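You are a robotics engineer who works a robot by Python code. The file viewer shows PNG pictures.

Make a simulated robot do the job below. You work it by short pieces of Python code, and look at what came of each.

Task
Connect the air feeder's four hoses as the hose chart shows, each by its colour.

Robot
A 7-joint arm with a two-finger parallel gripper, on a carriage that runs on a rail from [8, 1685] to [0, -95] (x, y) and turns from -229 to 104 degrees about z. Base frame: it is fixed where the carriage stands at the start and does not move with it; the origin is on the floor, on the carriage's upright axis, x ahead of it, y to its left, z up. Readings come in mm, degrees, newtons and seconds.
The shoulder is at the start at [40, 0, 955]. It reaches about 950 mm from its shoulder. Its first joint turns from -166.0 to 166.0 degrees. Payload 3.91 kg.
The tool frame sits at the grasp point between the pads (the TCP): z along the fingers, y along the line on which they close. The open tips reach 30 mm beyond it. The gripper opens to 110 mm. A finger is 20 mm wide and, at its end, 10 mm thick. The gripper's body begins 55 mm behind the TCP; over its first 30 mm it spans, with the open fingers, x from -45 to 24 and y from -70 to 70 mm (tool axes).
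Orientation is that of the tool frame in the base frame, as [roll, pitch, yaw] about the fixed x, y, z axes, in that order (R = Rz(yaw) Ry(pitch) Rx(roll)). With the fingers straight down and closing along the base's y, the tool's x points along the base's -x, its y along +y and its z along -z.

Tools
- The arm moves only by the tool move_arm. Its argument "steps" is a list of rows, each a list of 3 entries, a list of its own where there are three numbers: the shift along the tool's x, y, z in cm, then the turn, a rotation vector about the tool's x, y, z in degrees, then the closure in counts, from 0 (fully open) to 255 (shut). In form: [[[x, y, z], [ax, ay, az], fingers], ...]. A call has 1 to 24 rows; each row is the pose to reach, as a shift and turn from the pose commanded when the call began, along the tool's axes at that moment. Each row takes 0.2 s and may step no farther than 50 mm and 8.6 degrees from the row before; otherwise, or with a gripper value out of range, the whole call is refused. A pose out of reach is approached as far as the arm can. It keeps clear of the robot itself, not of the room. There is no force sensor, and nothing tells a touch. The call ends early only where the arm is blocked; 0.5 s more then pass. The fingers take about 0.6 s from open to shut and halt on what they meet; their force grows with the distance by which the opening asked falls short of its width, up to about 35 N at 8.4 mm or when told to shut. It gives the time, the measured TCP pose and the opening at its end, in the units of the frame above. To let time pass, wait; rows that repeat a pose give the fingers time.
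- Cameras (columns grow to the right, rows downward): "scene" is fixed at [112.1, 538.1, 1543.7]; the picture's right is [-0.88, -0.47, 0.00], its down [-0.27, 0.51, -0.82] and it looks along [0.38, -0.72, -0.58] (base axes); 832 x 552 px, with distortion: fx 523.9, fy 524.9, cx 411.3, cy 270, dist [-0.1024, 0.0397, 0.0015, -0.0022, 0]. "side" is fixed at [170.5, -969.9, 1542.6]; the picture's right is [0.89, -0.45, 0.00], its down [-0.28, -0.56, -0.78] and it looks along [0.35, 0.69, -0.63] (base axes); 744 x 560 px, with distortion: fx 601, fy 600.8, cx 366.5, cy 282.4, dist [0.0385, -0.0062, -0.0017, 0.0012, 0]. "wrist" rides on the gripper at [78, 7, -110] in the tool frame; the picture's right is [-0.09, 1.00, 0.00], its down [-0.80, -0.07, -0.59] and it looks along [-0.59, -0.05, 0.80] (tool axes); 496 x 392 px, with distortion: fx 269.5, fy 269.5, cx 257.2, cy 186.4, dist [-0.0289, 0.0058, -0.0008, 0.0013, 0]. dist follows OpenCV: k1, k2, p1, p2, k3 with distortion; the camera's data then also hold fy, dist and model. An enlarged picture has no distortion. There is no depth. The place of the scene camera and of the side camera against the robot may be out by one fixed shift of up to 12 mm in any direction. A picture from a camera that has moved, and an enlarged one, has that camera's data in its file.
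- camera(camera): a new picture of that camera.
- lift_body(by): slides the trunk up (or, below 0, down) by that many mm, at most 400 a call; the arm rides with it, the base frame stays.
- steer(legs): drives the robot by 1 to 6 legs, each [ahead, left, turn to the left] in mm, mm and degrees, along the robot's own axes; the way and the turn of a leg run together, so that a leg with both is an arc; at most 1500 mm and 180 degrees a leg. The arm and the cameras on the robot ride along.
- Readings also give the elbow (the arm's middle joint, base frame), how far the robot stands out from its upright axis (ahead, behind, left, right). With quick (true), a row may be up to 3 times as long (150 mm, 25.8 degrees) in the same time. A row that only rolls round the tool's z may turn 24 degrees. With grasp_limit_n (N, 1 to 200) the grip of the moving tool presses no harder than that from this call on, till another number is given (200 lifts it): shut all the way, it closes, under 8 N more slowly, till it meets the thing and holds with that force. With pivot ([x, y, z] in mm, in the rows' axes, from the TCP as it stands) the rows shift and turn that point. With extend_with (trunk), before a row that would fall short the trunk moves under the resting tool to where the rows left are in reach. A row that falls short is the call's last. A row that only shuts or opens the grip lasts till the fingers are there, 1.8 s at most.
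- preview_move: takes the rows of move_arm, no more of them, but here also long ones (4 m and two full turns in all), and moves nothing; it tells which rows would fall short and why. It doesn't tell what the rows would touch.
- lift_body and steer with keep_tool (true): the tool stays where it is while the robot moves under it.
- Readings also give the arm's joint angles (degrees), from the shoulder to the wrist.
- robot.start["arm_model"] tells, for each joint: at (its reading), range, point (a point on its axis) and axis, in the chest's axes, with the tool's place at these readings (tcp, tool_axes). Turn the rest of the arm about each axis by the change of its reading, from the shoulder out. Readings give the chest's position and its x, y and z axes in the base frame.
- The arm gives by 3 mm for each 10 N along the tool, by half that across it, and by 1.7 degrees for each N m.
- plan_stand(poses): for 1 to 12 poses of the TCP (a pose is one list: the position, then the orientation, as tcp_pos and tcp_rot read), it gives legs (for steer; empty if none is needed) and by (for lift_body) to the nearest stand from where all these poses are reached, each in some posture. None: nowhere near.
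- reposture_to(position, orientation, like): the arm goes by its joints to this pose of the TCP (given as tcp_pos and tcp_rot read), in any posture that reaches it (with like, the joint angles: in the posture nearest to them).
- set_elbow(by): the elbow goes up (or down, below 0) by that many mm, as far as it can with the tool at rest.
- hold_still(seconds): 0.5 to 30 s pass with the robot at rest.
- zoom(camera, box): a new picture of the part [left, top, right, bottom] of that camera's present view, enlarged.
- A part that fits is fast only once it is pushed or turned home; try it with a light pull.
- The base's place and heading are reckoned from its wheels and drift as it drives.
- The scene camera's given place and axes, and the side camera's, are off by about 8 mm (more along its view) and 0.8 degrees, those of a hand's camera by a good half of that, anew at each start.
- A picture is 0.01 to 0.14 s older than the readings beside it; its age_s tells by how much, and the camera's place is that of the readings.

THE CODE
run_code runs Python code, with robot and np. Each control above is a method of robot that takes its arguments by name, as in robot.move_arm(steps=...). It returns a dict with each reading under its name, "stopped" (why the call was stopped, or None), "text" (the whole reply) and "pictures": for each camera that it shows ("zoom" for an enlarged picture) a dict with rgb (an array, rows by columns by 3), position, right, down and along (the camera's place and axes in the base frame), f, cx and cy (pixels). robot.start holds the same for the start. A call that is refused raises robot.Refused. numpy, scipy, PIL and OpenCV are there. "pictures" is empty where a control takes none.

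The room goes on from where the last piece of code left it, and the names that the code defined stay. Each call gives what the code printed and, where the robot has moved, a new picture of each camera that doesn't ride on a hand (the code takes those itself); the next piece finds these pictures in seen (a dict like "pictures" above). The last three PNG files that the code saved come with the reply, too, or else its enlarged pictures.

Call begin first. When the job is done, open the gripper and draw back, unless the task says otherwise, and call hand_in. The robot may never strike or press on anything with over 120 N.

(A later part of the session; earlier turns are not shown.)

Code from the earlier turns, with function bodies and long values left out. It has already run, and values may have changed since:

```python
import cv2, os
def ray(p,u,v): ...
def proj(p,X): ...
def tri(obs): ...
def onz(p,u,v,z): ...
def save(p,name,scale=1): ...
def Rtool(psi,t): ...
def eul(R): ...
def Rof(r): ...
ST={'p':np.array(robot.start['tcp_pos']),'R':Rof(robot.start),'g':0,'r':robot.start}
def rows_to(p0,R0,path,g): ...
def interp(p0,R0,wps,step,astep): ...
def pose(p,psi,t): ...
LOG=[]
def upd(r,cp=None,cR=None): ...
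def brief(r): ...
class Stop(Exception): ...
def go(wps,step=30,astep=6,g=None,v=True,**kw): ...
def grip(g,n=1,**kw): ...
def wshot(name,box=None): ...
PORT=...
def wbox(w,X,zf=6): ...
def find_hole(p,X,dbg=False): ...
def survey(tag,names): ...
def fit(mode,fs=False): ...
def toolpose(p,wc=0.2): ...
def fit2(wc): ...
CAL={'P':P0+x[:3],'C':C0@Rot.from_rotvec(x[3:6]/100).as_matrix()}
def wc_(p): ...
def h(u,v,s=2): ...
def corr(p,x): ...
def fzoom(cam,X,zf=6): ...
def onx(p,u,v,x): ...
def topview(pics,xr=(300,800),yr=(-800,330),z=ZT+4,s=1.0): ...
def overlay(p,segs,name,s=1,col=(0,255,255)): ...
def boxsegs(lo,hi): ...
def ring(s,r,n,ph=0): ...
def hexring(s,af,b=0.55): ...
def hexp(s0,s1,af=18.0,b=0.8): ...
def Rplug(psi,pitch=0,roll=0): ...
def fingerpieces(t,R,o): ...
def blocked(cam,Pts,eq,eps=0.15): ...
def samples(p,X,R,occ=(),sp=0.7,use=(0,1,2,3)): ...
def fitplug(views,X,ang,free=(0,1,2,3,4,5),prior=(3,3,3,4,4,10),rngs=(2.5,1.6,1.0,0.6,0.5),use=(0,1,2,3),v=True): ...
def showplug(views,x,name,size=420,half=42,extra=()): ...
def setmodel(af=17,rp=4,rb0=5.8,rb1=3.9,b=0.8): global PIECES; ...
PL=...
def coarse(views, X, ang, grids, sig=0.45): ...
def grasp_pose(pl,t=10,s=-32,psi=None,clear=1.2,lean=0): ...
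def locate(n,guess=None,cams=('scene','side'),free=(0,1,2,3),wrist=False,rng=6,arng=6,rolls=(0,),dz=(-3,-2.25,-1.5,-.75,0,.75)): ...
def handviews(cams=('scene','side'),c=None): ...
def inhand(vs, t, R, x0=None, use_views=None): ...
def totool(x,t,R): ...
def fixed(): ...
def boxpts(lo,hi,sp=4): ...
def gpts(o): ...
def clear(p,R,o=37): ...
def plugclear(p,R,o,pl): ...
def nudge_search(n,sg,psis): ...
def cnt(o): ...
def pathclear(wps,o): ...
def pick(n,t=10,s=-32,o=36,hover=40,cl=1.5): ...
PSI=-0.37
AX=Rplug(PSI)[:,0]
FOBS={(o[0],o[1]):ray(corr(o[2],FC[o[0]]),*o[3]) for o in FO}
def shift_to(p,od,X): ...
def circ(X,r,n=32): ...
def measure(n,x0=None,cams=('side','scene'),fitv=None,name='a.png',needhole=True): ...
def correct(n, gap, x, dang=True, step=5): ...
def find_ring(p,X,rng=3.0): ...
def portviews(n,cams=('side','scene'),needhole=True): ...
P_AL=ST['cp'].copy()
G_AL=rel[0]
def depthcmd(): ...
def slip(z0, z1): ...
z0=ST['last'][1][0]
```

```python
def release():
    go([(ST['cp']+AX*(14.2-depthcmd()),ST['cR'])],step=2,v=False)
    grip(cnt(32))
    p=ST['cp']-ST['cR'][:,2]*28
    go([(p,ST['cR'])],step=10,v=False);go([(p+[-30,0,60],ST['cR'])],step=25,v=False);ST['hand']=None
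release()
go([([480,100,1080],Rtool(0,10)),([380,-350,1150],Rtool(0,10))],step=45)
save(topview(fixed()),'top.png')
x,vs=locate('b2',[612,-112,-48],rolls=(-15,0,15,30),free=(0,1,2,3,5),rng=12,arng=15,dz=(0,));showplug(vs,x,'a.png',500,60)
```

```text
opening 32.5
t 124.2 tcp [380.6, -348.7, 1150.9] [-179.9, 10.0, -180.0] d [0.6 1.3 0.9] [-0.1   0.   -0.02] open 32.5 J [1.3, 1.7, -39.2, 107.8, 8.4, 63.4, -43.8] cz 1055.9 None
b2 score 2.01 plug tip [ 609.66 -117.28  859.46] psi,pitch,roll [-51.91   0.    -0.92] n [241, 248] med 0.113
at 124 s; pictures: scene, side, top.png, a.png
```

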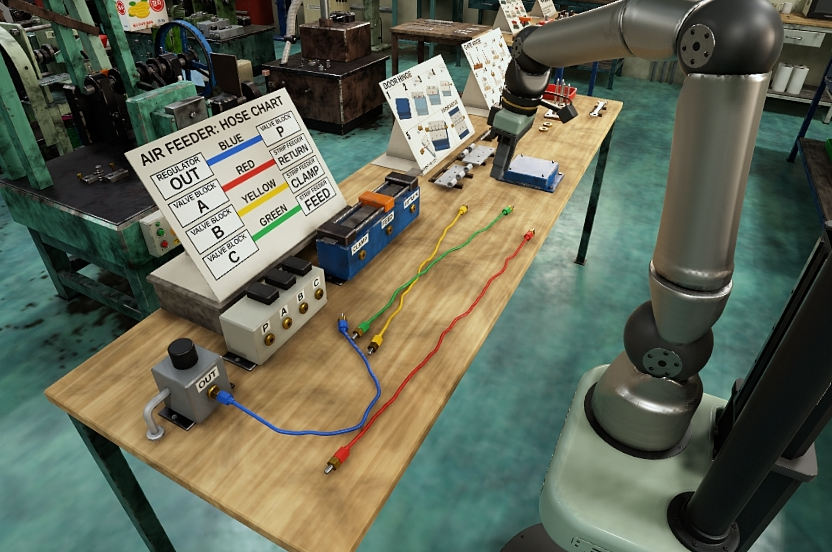

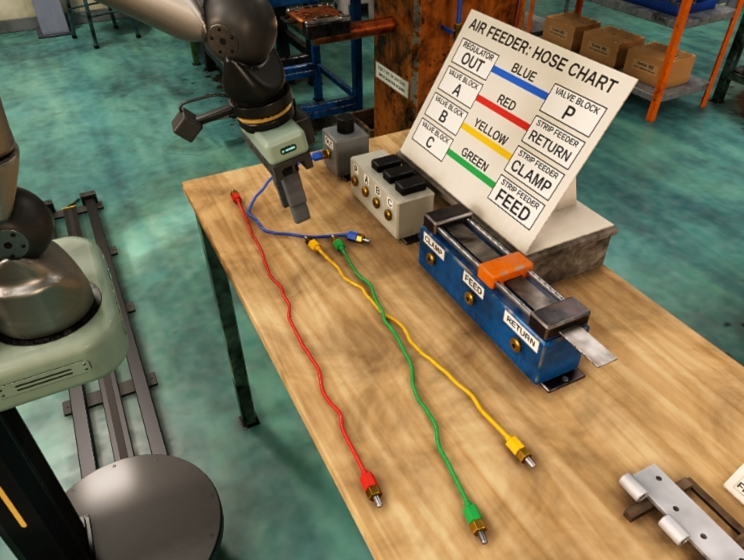

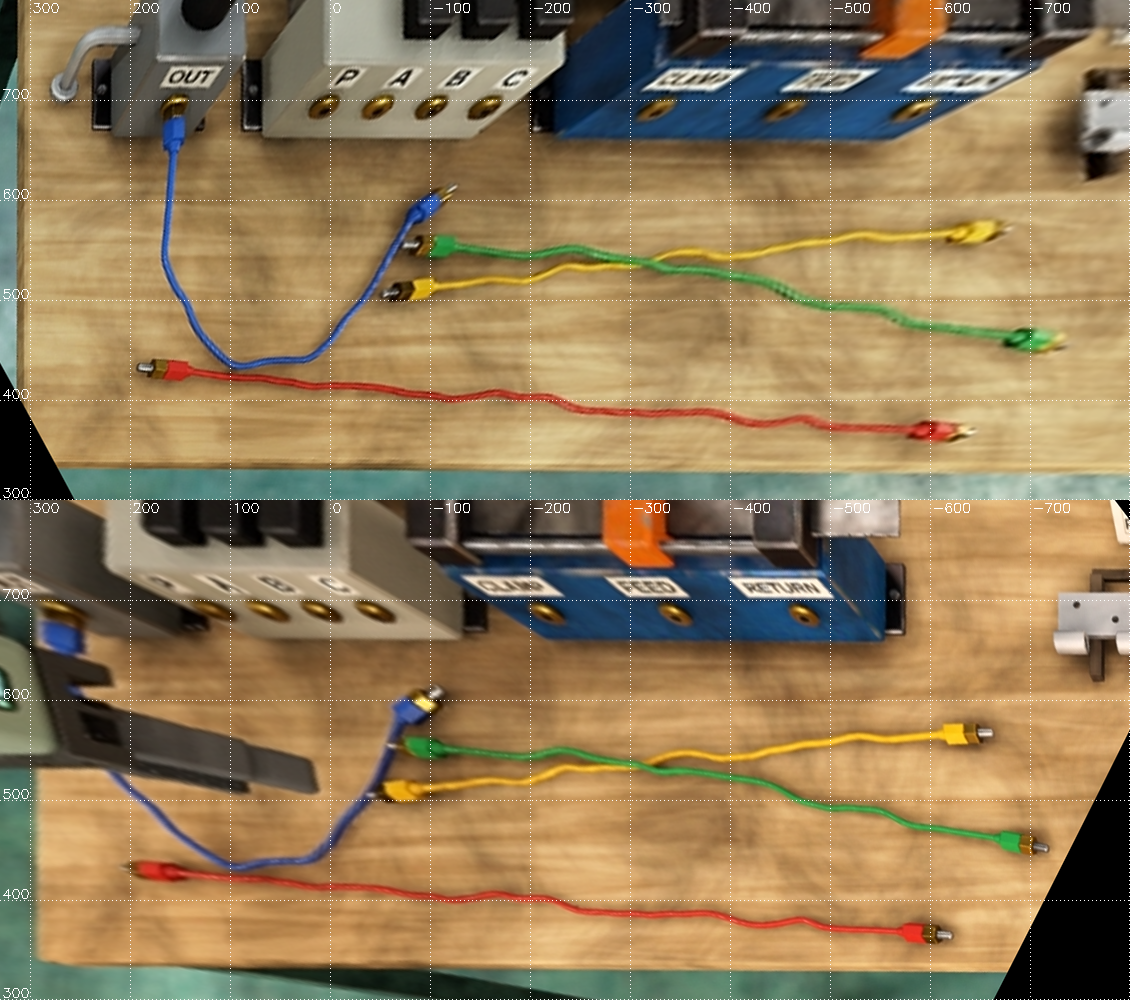

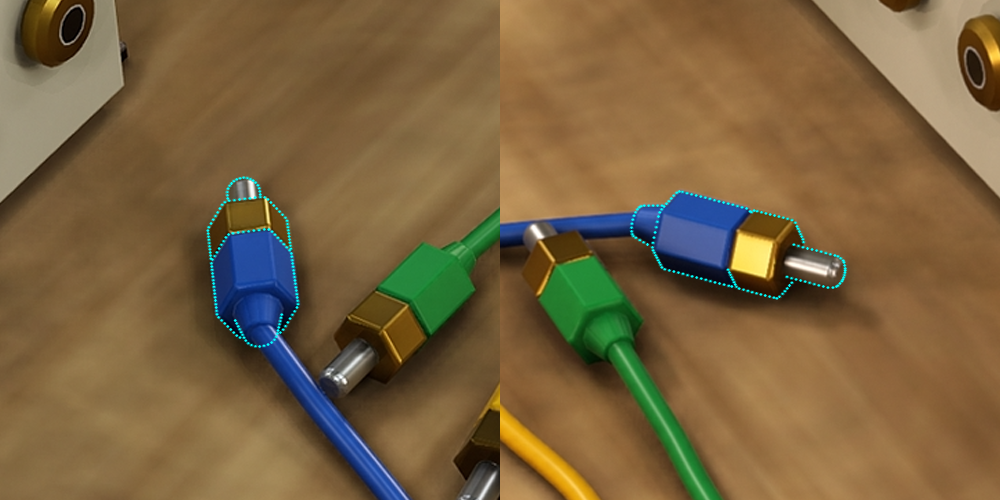

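```python
x,vs=locate('g1',[553,-70,90],rolls=(-15,0,15,30),free=(0,1,2,3,5),rng=7.5,arng=9,dz=(0,))
p,R=grasp_pose(PL['b2'],t=10,clear=1.5)
for o,sh in((36,0),(32,0),(32,2),(30,1.5)):
    print(o,sh,clear(p+R[:,1]*sh,R,o),plugclear(p+R[:,1]*sh,R,o,PL['g1']),plugclear(p+R[:,1]*sh,R,o,PL['b2']))
DOFF=np.array([1.5,-0.2,0.2])
go([([500,-200,1050],Rtool(-30,10)),(p+R[:,1]*1.5-DOFF+[0,0,30],R)],step=40,astep=8,g=cnt(31))
x,vs=locate('b2',cams=('scene',),wrist=True,rng=3,arng=3,dz=(0,));showplug(vs,x,'a.png',500,50)
```

```text
g1 score 2.16 plug tip [552.34 -67.16 859.44] psi,pitch,roll [87.14  0.    0.74] n [236, 233] med 0.036
36 0 (np.float64(19.2), np.float64(1.3)) 1.1 8.2
32 0 (np.float64(19.2), np.float64(1.3)) 2.6 6.2
32 2 (np.float64(17.7), np.float64(1.3)) 4.1 4.2
30 1.5 (np.float64(18.0), np.float64(1.3)) 4.5 3.7
t 126.9 tcp [589.3, -87.1, 915.2] [179.8, 9.9, 128.2] d [2.32 0.53 1.99] [ 0.2  -0.09  0.14] open 31.4 J [-26.3, 38.7, -30.6, 100.1, 16.4, 40.5, 42.1] cz 1055.7 None
b2 score 1.98 plug tip [ 609.15 -117.25  859.55] psi,pitch,roll [-51.64   0.     0.  ] n [241, 236] med 0.17
at 127 s; pictures: scene, side, a.png
```

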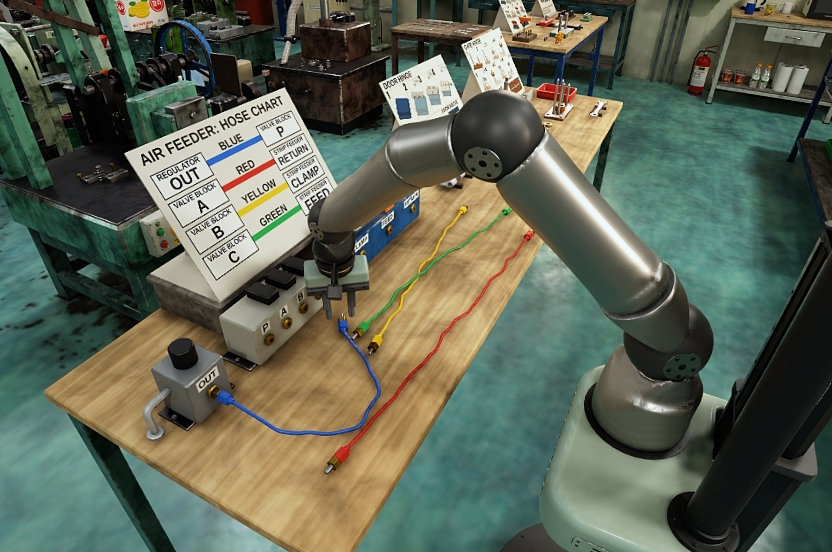

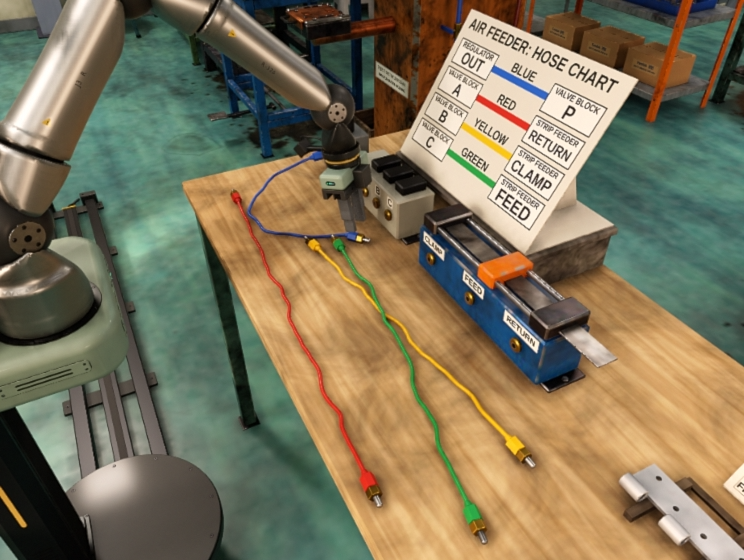

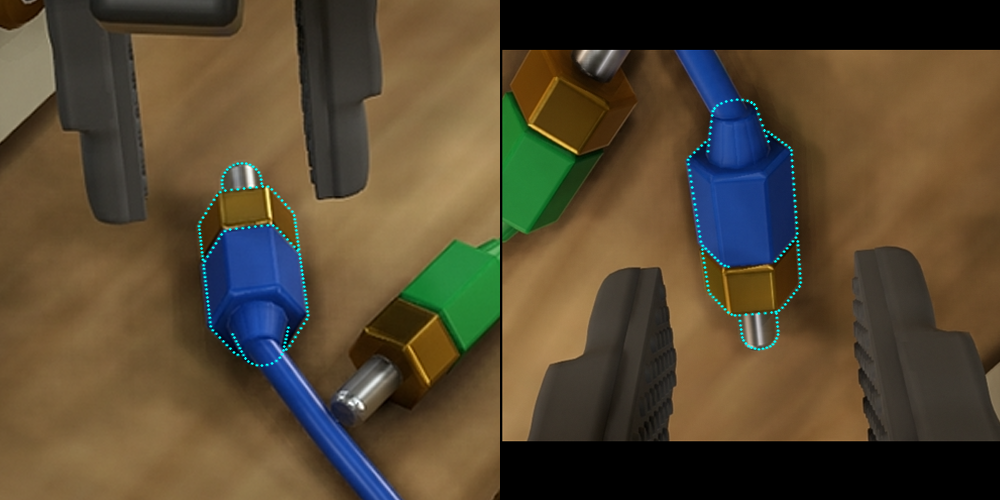

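```python
p,R=grasp_pose(PL['b2'],t=10,clear=1.5);p=p+R[:,1]*1.0-DOFF;ST['tilt']=10
go([(p+[0,0,8],R)],step=12,v=False);go([(p,R)],step=4);grip(255)
go([(p+[2,8,3],R),(p+[5,35,6],Rtool(-35,10)),(p+[5,70,40],Rtool(-15,10))],step=8,astep=3,v=False)
def preport(n,gap=14):
    R=Rtool(PSI,ST['tilt']);t=np.radians(ST['tilt']);p=PORT[n]-AX*gap-R@(np.array([0,0,24.5])+33*np.array([-np.cos(t),0,np.sin(t)]))-DOFF
    return p,R
p,R=preport('P');go([(p,R)],step=10,astep=3)
ST['hand']=None;x,rel=measure('P')
```

```text
t 128.6 tcp [587.0, -86.3, 884.1] [180.0, 9.8, 128.4] d [1.07 1.7  0.89] [0.16 0.12 0.04] open 31.4 J [-25.1, 41.2, -28.8, 101.2, 17.8, 36.7, 41.2] cz 1055.7 None
opening 18.3
t 134.4 tcp [600.0, 42.2, 924.3] [-180.0, 9.8, 179.5] d [1.88 0.33 0.09] [ 0.    0.2  -0.13] open 18.2 J [-25.0, 36.4, -14.2, 96.9, 9.5, 38.4, 7.7] cz 1055.5 None
wrist shift [-0.34 -0.31 -0.4 ] ring score 2.0
score 2.0953095030759528
plug tip [636.63  41.15 899.77] psi,pitch,roll [-0.37  0.13  0.5 ] n [133, 151, 91] med 0.063
REL tip (along,left,up) [-14.24  -0.27  -0.51] angles 0.001355514485235354 0.1319456813018926 in tool [-32.7   -0.43  30.37] [-56.47   0.08   9.72]
at 134 s; pictures: scene, side, a.png
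```

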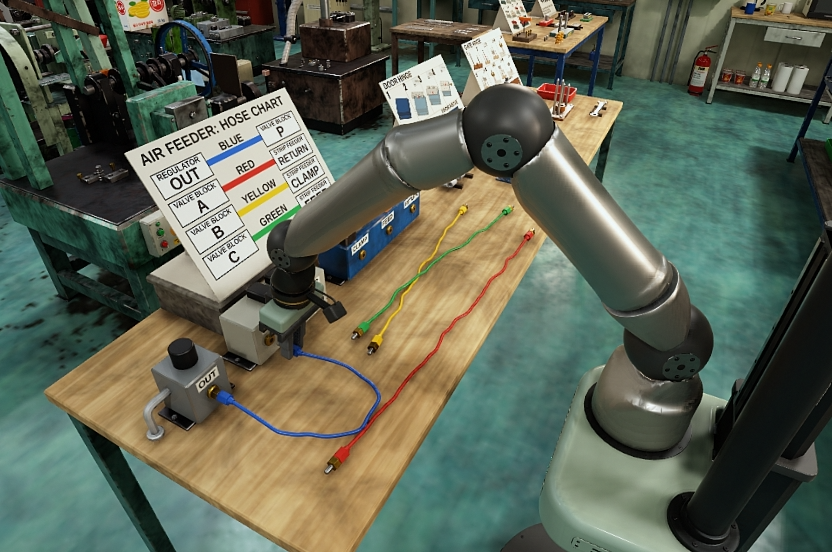

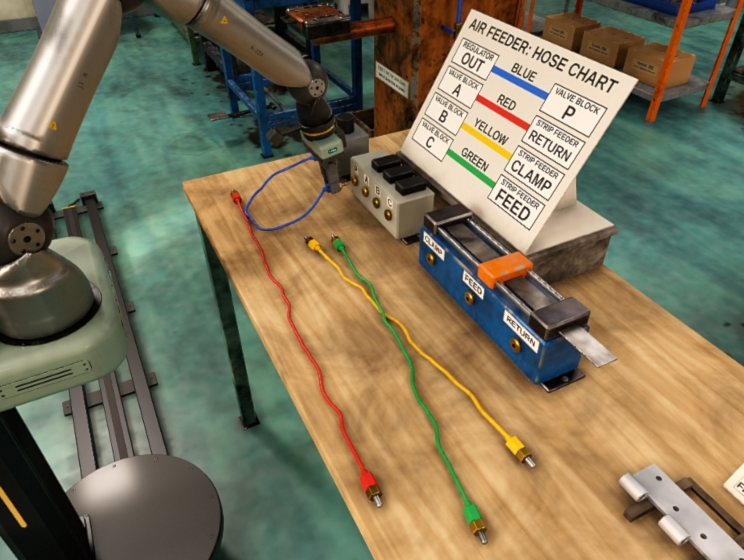

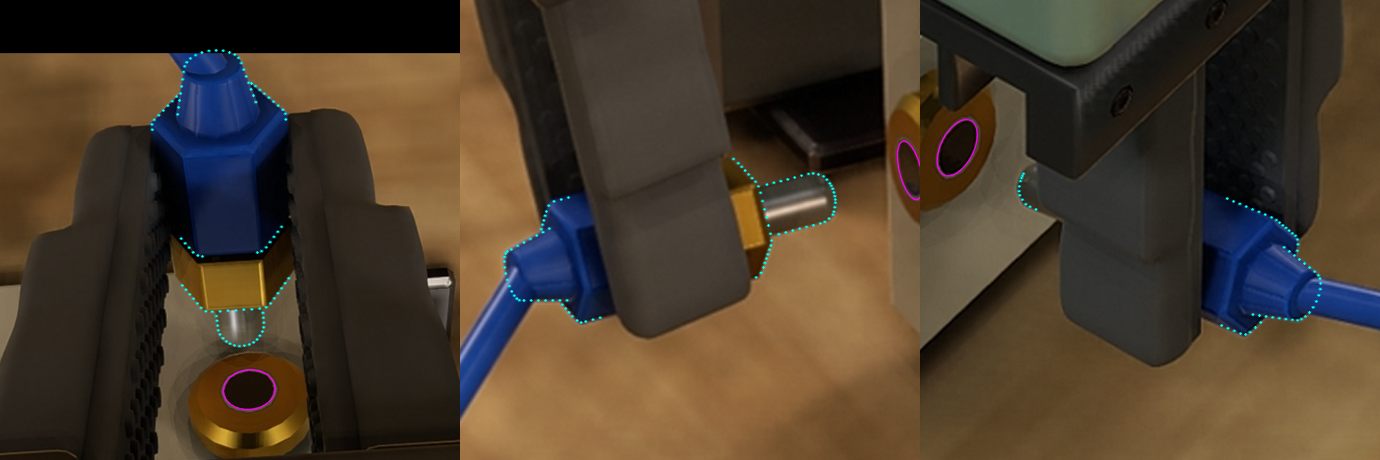

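```python
def insert(n,fitv=(1,2),cams=('side','scene')):
    global P_AL,G_AL
    x=ST['last'][0];fv=list(fitv)
    correct(n,9,x,dang=np.hypot(x[3]-PSI,x[4])>0.8)
    x,rel=measure(n,name=None,cams=cams)
    assert np.hypot(rel[1],rel[2])<1.2
    correct(n,3,x,dang=False)
    x,rel=measure(n,name=None,needhole=False,fitv=fv,cams=cams);z0=ST['last'][1][0]
    assert np.hypot(rel[1],rel[2])<1.2
    P_AL=ST['cp'].copy();G_AL=rel[0]
    def to(d,name=None):
        go([(ST['cp']+AX*(d-depthcmd()),ST['cR'])],step=1.5,v=False);print('cmd',round(depthcmd(),1),'d',LOG[-1][2],end=' ')
        x,rel=measure(n,name=name,needhole=False,fitv=fv,cams=cams);print('   slip',*slip(z0,ST['last'][1][0]));return rel[0]
    d=to(5,'a.png')
    if d<2.2:print('NOT ENTERED');return False
    d=to(12)
    if d<7:print('STUCK');return False
    d=to(20)
    for c in(21,22,23):
        if d>13.9:break
        d=to(c)
    if d<13.7:print('NOT HOME');return False
    d=to(11,'b.png');print('after pull',d)
    return d>13.6
ok=insert('P');print(ok)
```

```text
move [5.24 0.24 0.51] clear 32.4
t 135.2 tcp [605.1, 43.6, 924.7] [-180.0, 9.8, 179.5] d [ 1.74  1.49 -0.02] [ 0.    0.2  -0.13] open 18.2 J [-24.8, 37.0, -14.1, 95.7, 9.5, 39.0, 7.7] cz 1055.5 None
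wrist shift [-0.06 -0.49 -0.04] ring score 1.72
plug tip [642.18  41.79 900.5 ] psi,pitch,roll [-0.38  0.22  1.48] n [135, 152, 88] med 0.117
REL tip (along,left,up) [-8.69  0.4   0.23] angles -0.012926354389792283 0.2195031617088255 in tool [-33.    -0.44  30.29] [-56.48   0.09   9.64]
move [ 5.69 -0.44 -0.23] clear 26.7
t 135.8 tcp [611.1, 42.6, 924.3] [180.0, 9.7, 179.4] d [ 2.05  0.93 -0.19] [ 0.    0.3  -0.23] open 18.2 J [-24.4, 37.7, -14.0, 94.4, 9.6, 39.6, 7.6] cz 1055.5 None
plug tip [647.43  41.82 899.63] psi,pitch,roll [-0.07 -0.15  1.04] n [147, 89] med 0.04
REL tip (along,left,up) [-3.45  0.47 -0.65] angles 0.30232092706050223 -0.15390171616093343 in tool [-32.2   -0.02  30.95] [-56.43   0.43   9.97]
cmd 5.0 d [-0.19  1.88  1.21] plug tip [655.12  41.31 900.83] psi,pitch,roll [-0.53  0.26  0.23] n [123, 79] med 0.035
REL tip (along,left,up) [ 4.25 -0.    0.55] angles -0.1604988544489263 0.25519125125439185 in tool [-32.52  -0.98  30.49] [-56.51  -0.05   9.49]
   slip 0 0 1.0
cmd 12.0 d [-1.99  0.93 -0.09] plug tip [659.33  41.7  900.75] psi,pitch,roll [-0.07 -0.24  0.95] n [103, 82] med 0.036
REL tip (along,left,up) [8.46 0.42 0.47] angles 0.29657965170148604 -0.2350022585043289 in tool [-31.24   0.03  29.77] [-56.46   0.42   9.79]
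   slip 0 0 0.99
cmd 20.0 d [-4.19  0.68  1.51] plug tip [665.14  41.81 900.86] psi,pitch,roll [ 0.11 -0.12  1.15] n [71, 85] med 0.057
REL tip (along,left,up) [14.27  0.56  0.59] angles 0.4776978014261725 -0.12220389383980525 in tool [-30.4    0.5   29.95] [-56.49   0.62   9.58]
   slip 0 0 0.96
cmd 11.0 d [4.31 0.92 0.51] plug tip [664.69  43.02 903.55] psi,pitch,roll [ 1.7   4.12 -0.23] n [77, 68] med 0.077
REL tip (along,left,up) [13.81  1.78  3.27] angles 2.0729710141643767 4.123305004543678 in tool [-34.24   0.98  27.54] [-56.94   2.17   6.06]
   slip 0 0 0.98
after pull 13.80558864330493
True
at 141 s; pictures: scene, side, a.png, b.png
```

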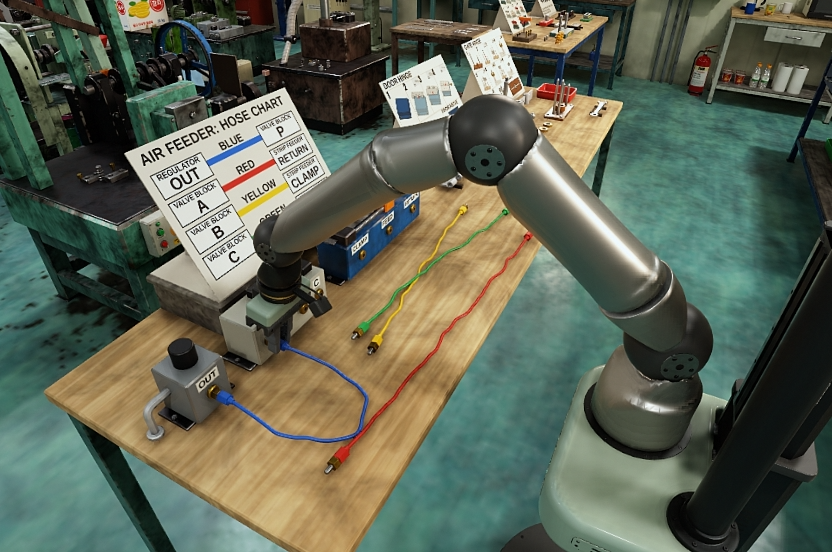

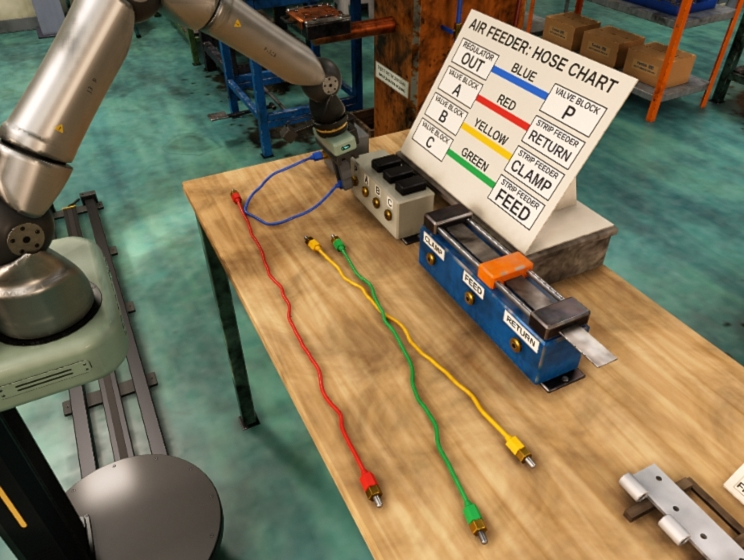

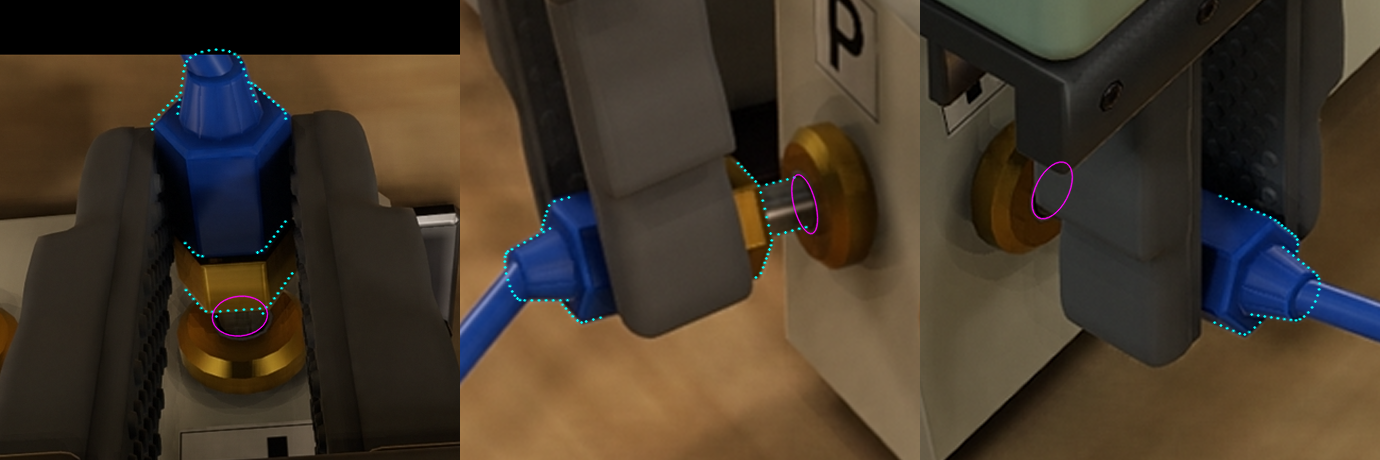

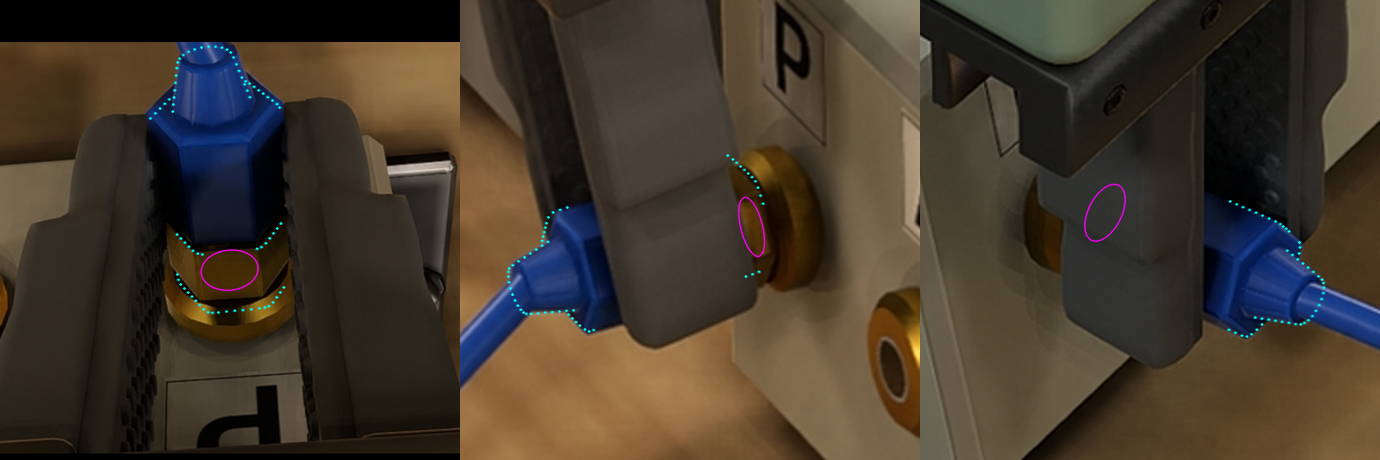

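```python
def axdepth(n,vs,lo=-2,hi=16,roll=(-4,0,4)):
    X,a,sc=coarse(vs,PORT[n]+AX*(lo+hi)/2,[PSI,0,0],[np.arange(-(hi-lo)/2,(hi-lo)/2+.01,.25),[-.4,0,.4],[-.4,0,.4],[0],[0],roll])
    x=fitplug(vs,X,a,free=(0,1,2,5),prior=(2,.3,.3,1,1,5),rngs=(.7,.5),v=False)
    return (x[:3]-PORT[n])@AX,x,sc
vs=ST['last'][1];print(axdepth('P',vs[1:],8,16))
release()
go([([450,-150,1100],Rtool(0,10)),([360,-420,1150],Rtool(0,10))],step=45)
def checkseated(ns,name='a.png'):
    T=[]
    for n in ns:
        vs=[shift_to(fzoom(cam,PORT[n]-AX*15),FOBS[(cam,n)],PORT[n]) for cam in('scene','side')]
        for q in vs:q['occ']=[np.vstack([circ(PORT[n],9.5,16),circ(PORT[n]+AX*25,11,16)])]
        d,x,sc=axdepth(n,vs,6,16,roll=np.arange(-30,30,6));print(n,'depth',round(d,2),'roll',round(x[5],1),'score',round(sc,2));T.append(showplug(vs,x,None,300,36))
    if len(T)%2:T.append(T[0]*0)
    save(np.vstack([np.hstack(T[i:i+2]) for i in range(0,len(T),2)]),name)
checkseated(['OUT','P'])
save(topview(fixed()),'top.png')
```

```text
(np.float64(14.219551902052496), array([665.09,  41.31, 900.24,  -0.37,   0.  ,   0.47]), np.float64(2.2217195118970072))
opening 32.5
t 147.5 tcp [362.1, -419.6, 1150.9] [-179.9, 9.9, 180.0] d [2.1 0.4 0.9] [-0.1   0.1  -0.02] open 32.5 J [11.5, 8.3, -41.0, 101.4, 14.5, 66.7, -57.2] cz 1055.0 None
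OUT depth 14.51 roll 3.0 score 1.79
P depth 14.16 roll 2.2 score 2.31
at 147 s; pictures: scene, side, a.png, top.png
```

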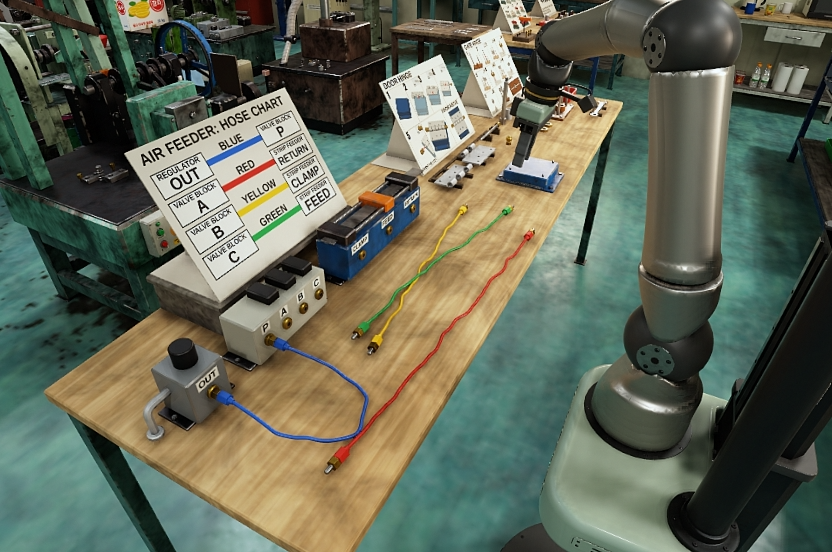

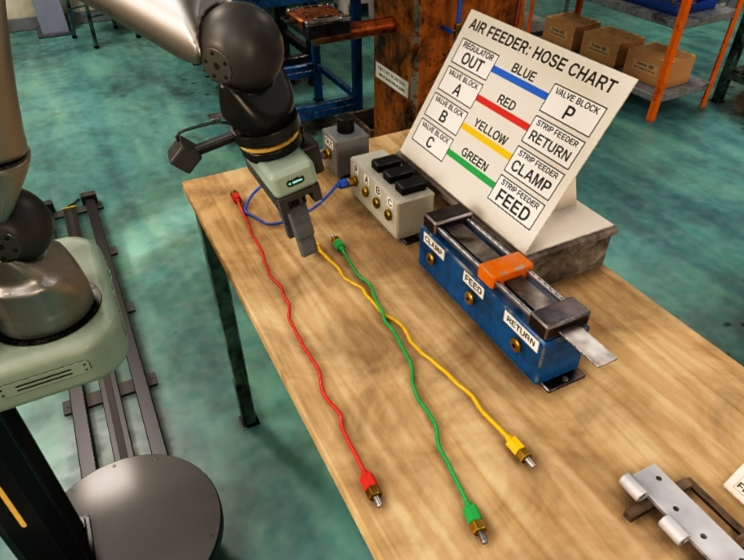

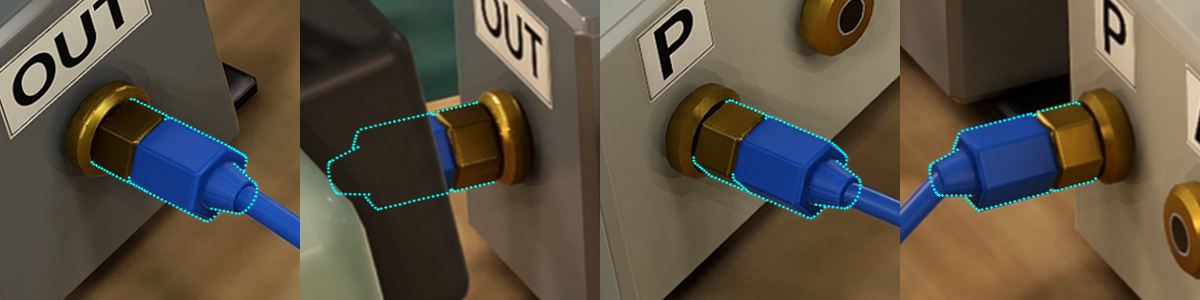

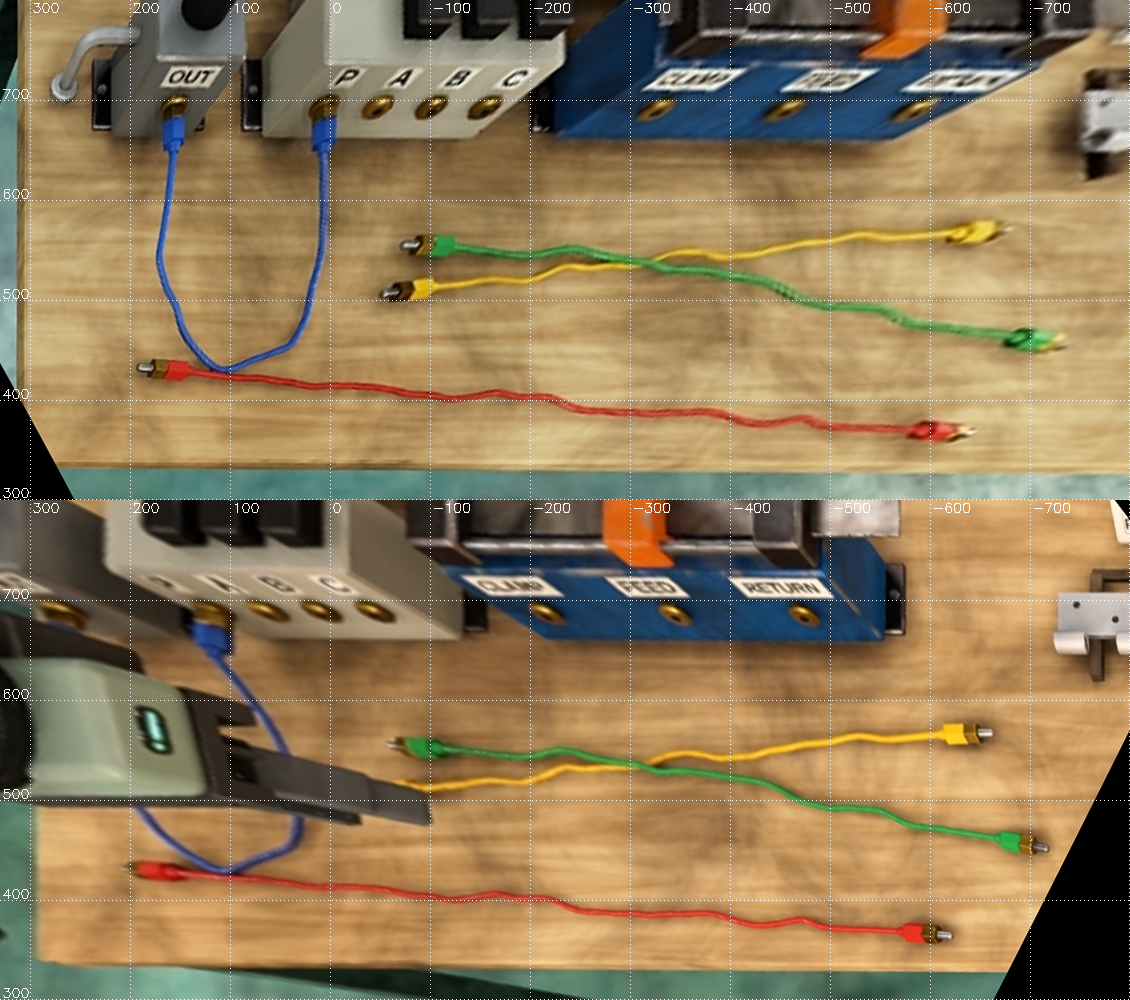

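```python
def insert(n,fitv=(1,2),cams=('side','scene')):
    global P_AL,G_AL
    x=ST['last'][0];fv=list(fitv)
    correct(n,9,x,dang=np.hypot(x[3]-PSI,x[4])>0.8)
    x,rel=measure(n,name=None,cams=cams)
    assert np.hypot(rel[1],rel[2])<1.2
    z0=ST['last'][1][0];roll=x[5]
    P_AL=ST['cp']-rel[1]*np.cross([0,0,1],AX)-[0,0,rel[2]];G_AL=rel[0]
    def to(d,name=None,lo=-2):
        go([(P_AL+AX*(d-G_AL),ST['cR'])],step=1.5,v=False)
        vs,t,R=portviews(n,cams,False);dd,x,sc=axdepth(n,[vs[i] for i in fv],lo,16,roll=(roll,));ST['last']=(x,vs,t,R)
        print('cmd',round(depthcmd(),1),'depth',round(dd,2),'score',round(sc,2),'tcp-cmd',LOG[-1][2],'slip',*slip(z0,vs[0]))
        if name:showplug(vs,x,name,460,36,extra=[circ(PORT[n],4.7)])
        return dd
    go([(P_AL+AX*(-4-G_AL),ST['cR'])],step=3,v=False)
    d=to(5,'a.png')
    if d<2.2:print('NOT ENTERED');return False
    d=to(12,lo=2)
    if d<7:print('STUCK');return False
    d=to(20,lo=6)
    for c in(21,22,23):
        if d>13.9:break
        d=to(c,lo=6)
    if d<13.7:print('NOT HOME');return False
    d=to(11,'b.png',lo=6)
    return d>13.7
def hoverpick(n,t=10,o=34,cams=('scene',),via=(),s=-32.5,others=()):
    p,R=grasp_pose(PL[n],t=t,s=s,clear=1.5)
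    go(list(via)+[(p-DOFF+[0,0,90],R)],step=40,astep=8,g=cnt(o),v=False);go([(p-DOFF+[0,0,35],R)],step=25,v=False)
    x,vs=locate(n,cams=cams,wrist=True,rng=3,arng=3,dz=(0,),rolls=(-15,0,15,30),free=(0,1,2,3,5));showplug(vs,x,'pick.png',400,50)
    p,R=grasp_pose(PL[n],t=t,s=s,clear=1.5)
    for k in others:print('clear of',k,plugclear(p,R,o,PL[k]))
    return x
x,vs=locate('g1',rng=4.5,arng=3,dz=(0,));x,vs=locate('y1',[507,-50,95],cams=('scene',),free=(0,1,3),rng=7.5,arng=9)
hoverpick('g1',via=[([480,-200,1060],Rtool(40,10))],others=['y1'])
p,R=pick('g1',o=34,s=-32.5,hover=35)
go([(p+[0,0,20],R)],step=8,v=False)
pp,RR=preport('C')
go([([560,-90,925],Rtool(50,10)),([575,-100,928],Rtool(15,10)),(pp,RR)],step=10,astep=4)
ST['hand']=None;x,rel=measure('C')
```

```text
g1 score 2.21 plug tip [552.47 -67.28 859.45] psi,pitch,roll [86.91  0.    0.  ] n [236, 236] med 0.052
y1 score 2.15 plug tip [502.8  -46.93 859.3 ] psi,pitch,roll [98.26  0.    0.  ] n [245] med 0.038
g1 score 1.99 plug tip [552.32 -66.74 859.99] psi,pitch,roll [86.94  0.   -2.01] n [224, 239] med 0.135
clear of y1 4.3
clearance 52.8
t 153.4 tcp [549.9, -103.3, 882.8] [179.8, 10.0, -93.1] d [ 1.04 -0.06 -0.41] [ 0.01  0.2  -0.  ] open 34.4 J [-2.9, 36.6, -10.2, 104.5, 24.1, 42.6, -110.7] cz 1054.9 None
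opening 18.2
t 160.2 tcp [599.0, -107.5, 924.5] [-179.9, 10.1, 179.9] d [ 1.9   0.47 -0.1 ] [-0.1  -0.1   0.25] open 18.2 J [-25.3, 38.6, -36.2, 101.0, 34.9, 40.8, -28.3] cz 1055.0 None
wrist shift [0.51 0.49 0.58] ring score 2.0
score 2.11277225490258
plug tip [ 636.9  -107.79  901.58] psi,pitch,roll [ 0.19 -0.1  -0.41] n [136, 144, 112] med 0.121
REL tip (along,left,up) [-12.95   0.63   0.9 ] angles 0.5589050709275462 -0.10489197394883826 in tool [-33.    -0.33  29.95] [-56.4    0.43  10.12]
at 160 s; pictures: scene, side, pick.png, a.png
```

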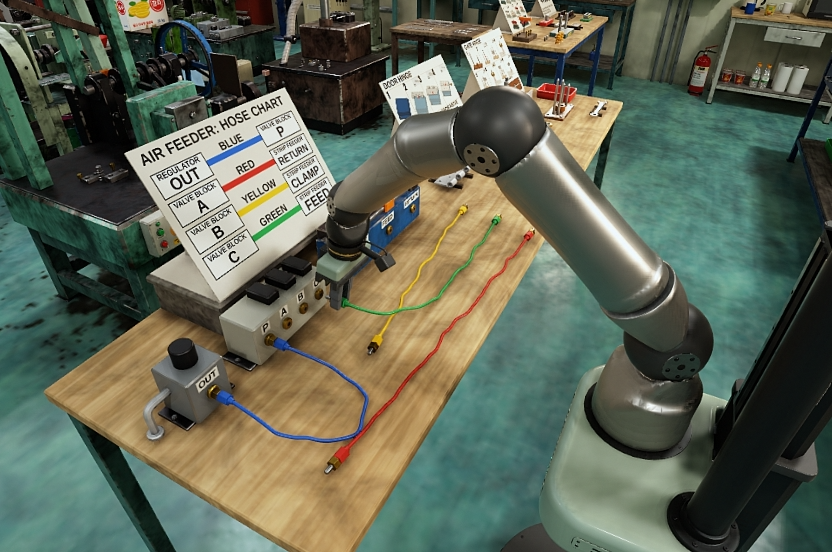

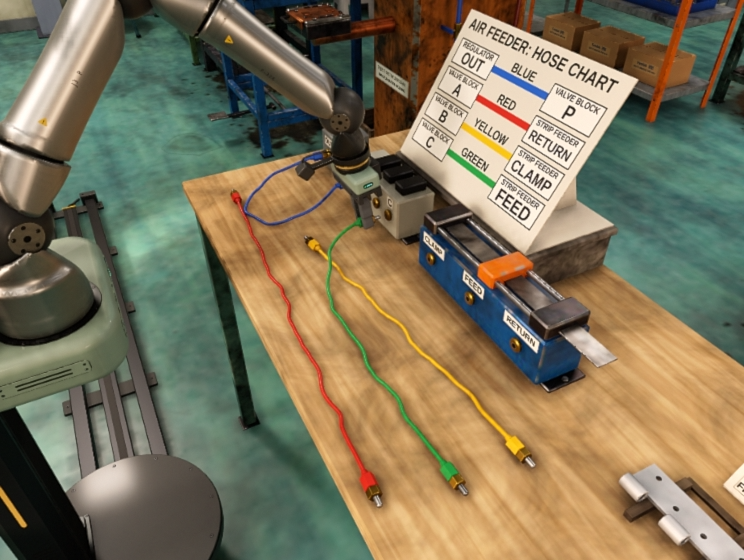

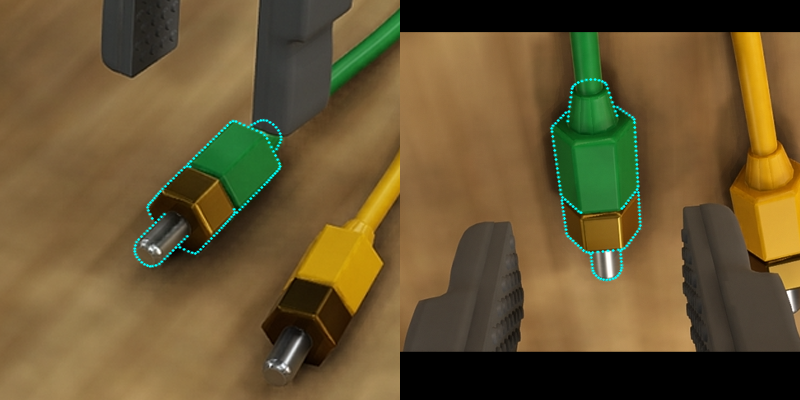

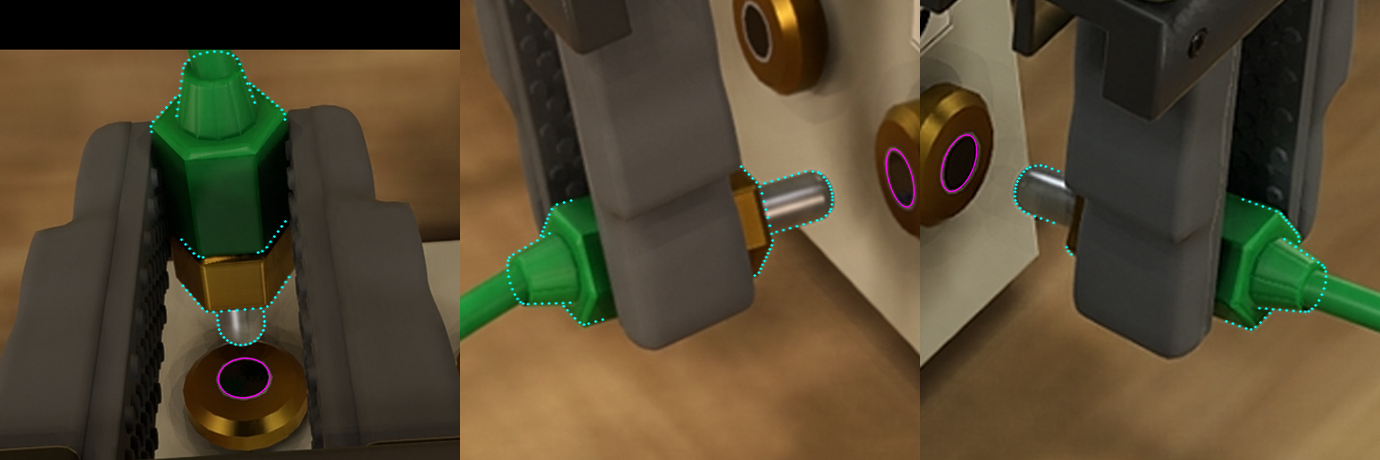

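```python
ok=insert('C');print(ok)
```

```text
move [ 3.95 -0.65 -0.9 ] clear 33.7
t 160.8 tcp [602.8, -107.4, 923.4] [-179.9, 10.0, 179.5] d [ 1.75  1.22 -0.3 ] [-0.1   0.   -0.15] open 18.2 J [-25.0, 39.2, -36.2, 100.2, 35.0, 41.2, -27.8] cz 1055.0 None
wrist shift [-0.05 -0.72 -0.02] ring score 1.97
plug tip [ 640.54 -108.91  900.06] psi,pitch,roll [0.09 0.   0.01] n [134, 145, 112] med 0.14
REL tip (along,left,up) [-9.31 -0.47 -0.61] angles 0.4577977125953211 0.0027104240351321445 in tool [-32.95  -0.04  30.12] [-56.43   0.55   9.96]
cmd 5.0 depth 3.05 score 2.01 tcp-cmd [0.54 0.04 0.19] slip 0 0 1.0
cmd 12.0 depth 8.09 score 2.15 tcp-cmd [-1.86 -0.31  0.09] slip 0 0 1.0
cmd 20.0 depth 14.16 score 2.09 tcp-cmd [-2.86  0.54 -0.01] slip 0 0 0.99
cmd 11.0 depth 14.34 score 2.18 tcp-cmd [ 4.74 -0.02  0.49] slip 0 0 1.0
True
at 167 s; pictures: scene, side, a.png, b.png
```

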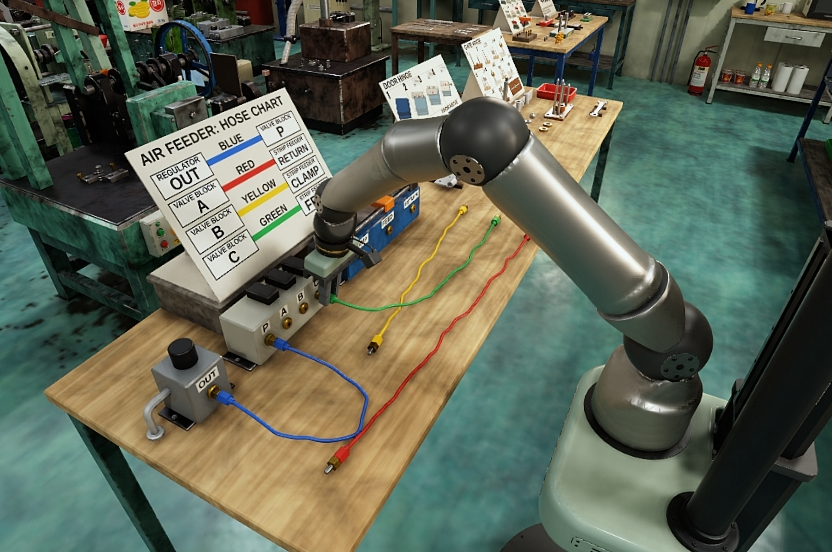

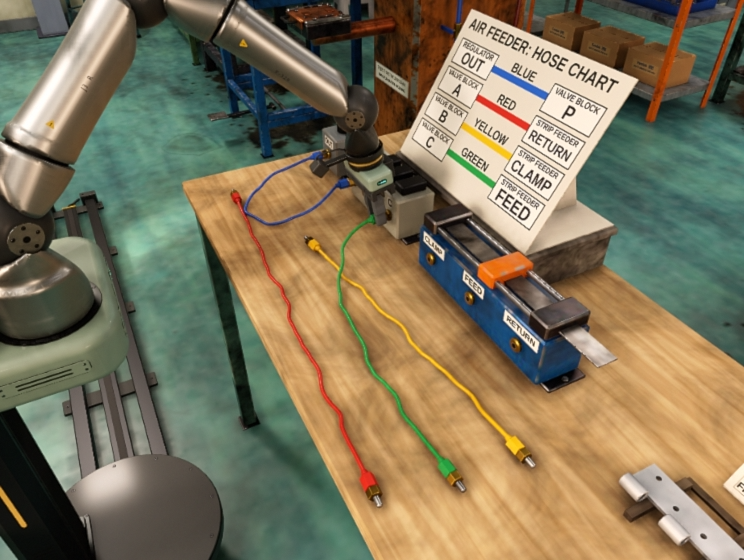

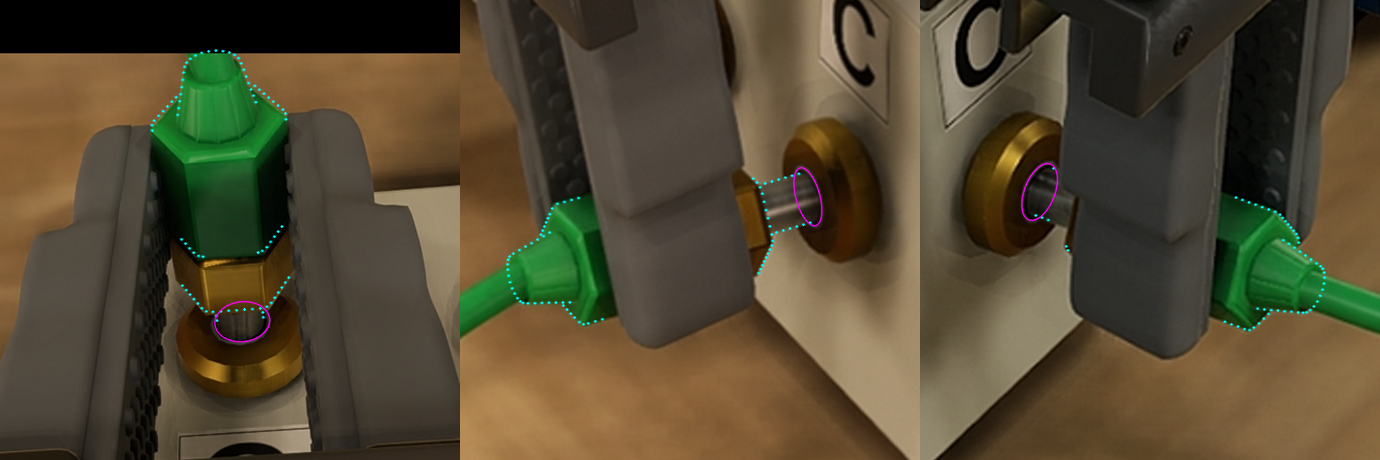

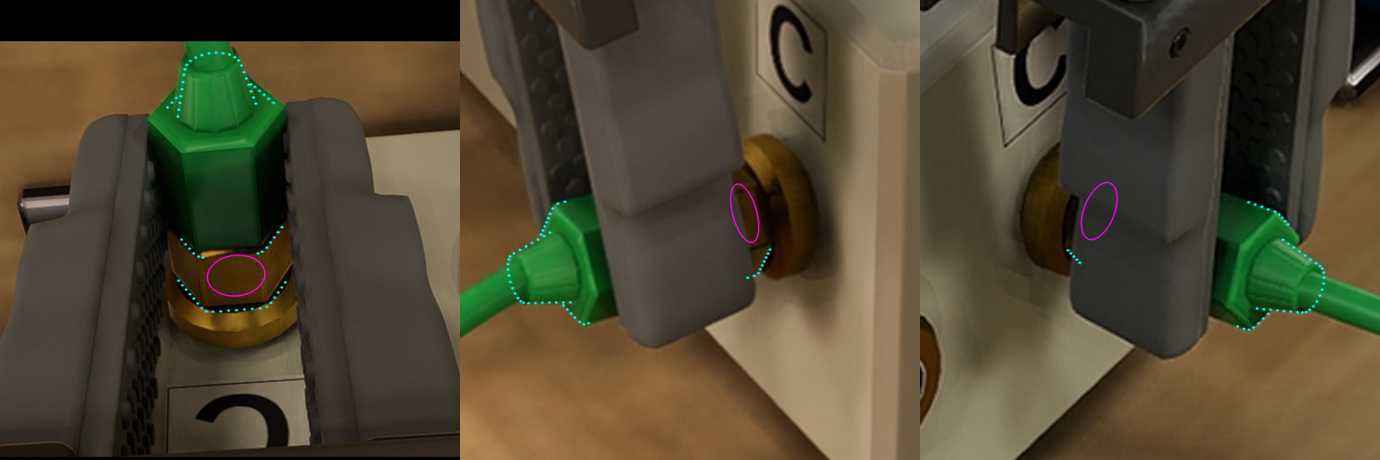

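```python
release()
hoverpick('y1',via=[([530,-100,1020],Rtool(50,10))])
p,R=pick('y1',o=34,s=-32.5,hover=35)
go([(p+[0,0,12],R)],step=8,v=False)
pp,RR=preport('B')
go([([515,-55,905],Rtool(60,10)),([550,-50,920],Rtool(20,10)),(pp+[-15,0,0],RR),(pp,RR)],step=10,astep=4)
ST['hand']=None;x,rel=measure('B')
```

```text
opening 31.8
y1 score 2.02 plug tip [502.13 -45.91 860.35] psi,pitch,roll [98.5   0.    0.89] n [243, 241] med 0.087
clearance 87.1
t 176.8 tcp [507.3, -82.3, 882.9] [-179.9, 10.0, -81.6] d [ 1.24 -0.24 -0.31] [ 0.01 -0.1  -0.11] open 34.5 J [-8.7, 33.0, -14.2, 112.4, 27.2, 40.7, -123.5] cz 1057.3 None
opening 18.2
t 184.6 tcp [598.5, -57.7, 923.5] [179.8, 10.0, 179.7] d [ 1.09  0.38 -0.98] [ 0.2 -0.   0.1] open 18.2 J [-35.1, 41.3, -42.9, 100.8, 40.6, 43.0, -26.8] cz 1056.9 None
wrist shift [ 0.01  0.74 -0.04] ring score 2.0
score 2.1206090076797492
plug tip [636.73 -57.65 900.24] psi,pitch,roll [-0.31  0.2   0.04] n [139, 147, 102] med 0.056
REL tip (along,left,up) [-13.44   0.88  -0.32] angles 0.0615054853058003 0.20133913054557367 in tool [-33.41  -0.52  30.15] [-56.46   0.01   9.76]
at 185 s; pictures: scene, side, pick.png, a.png
```

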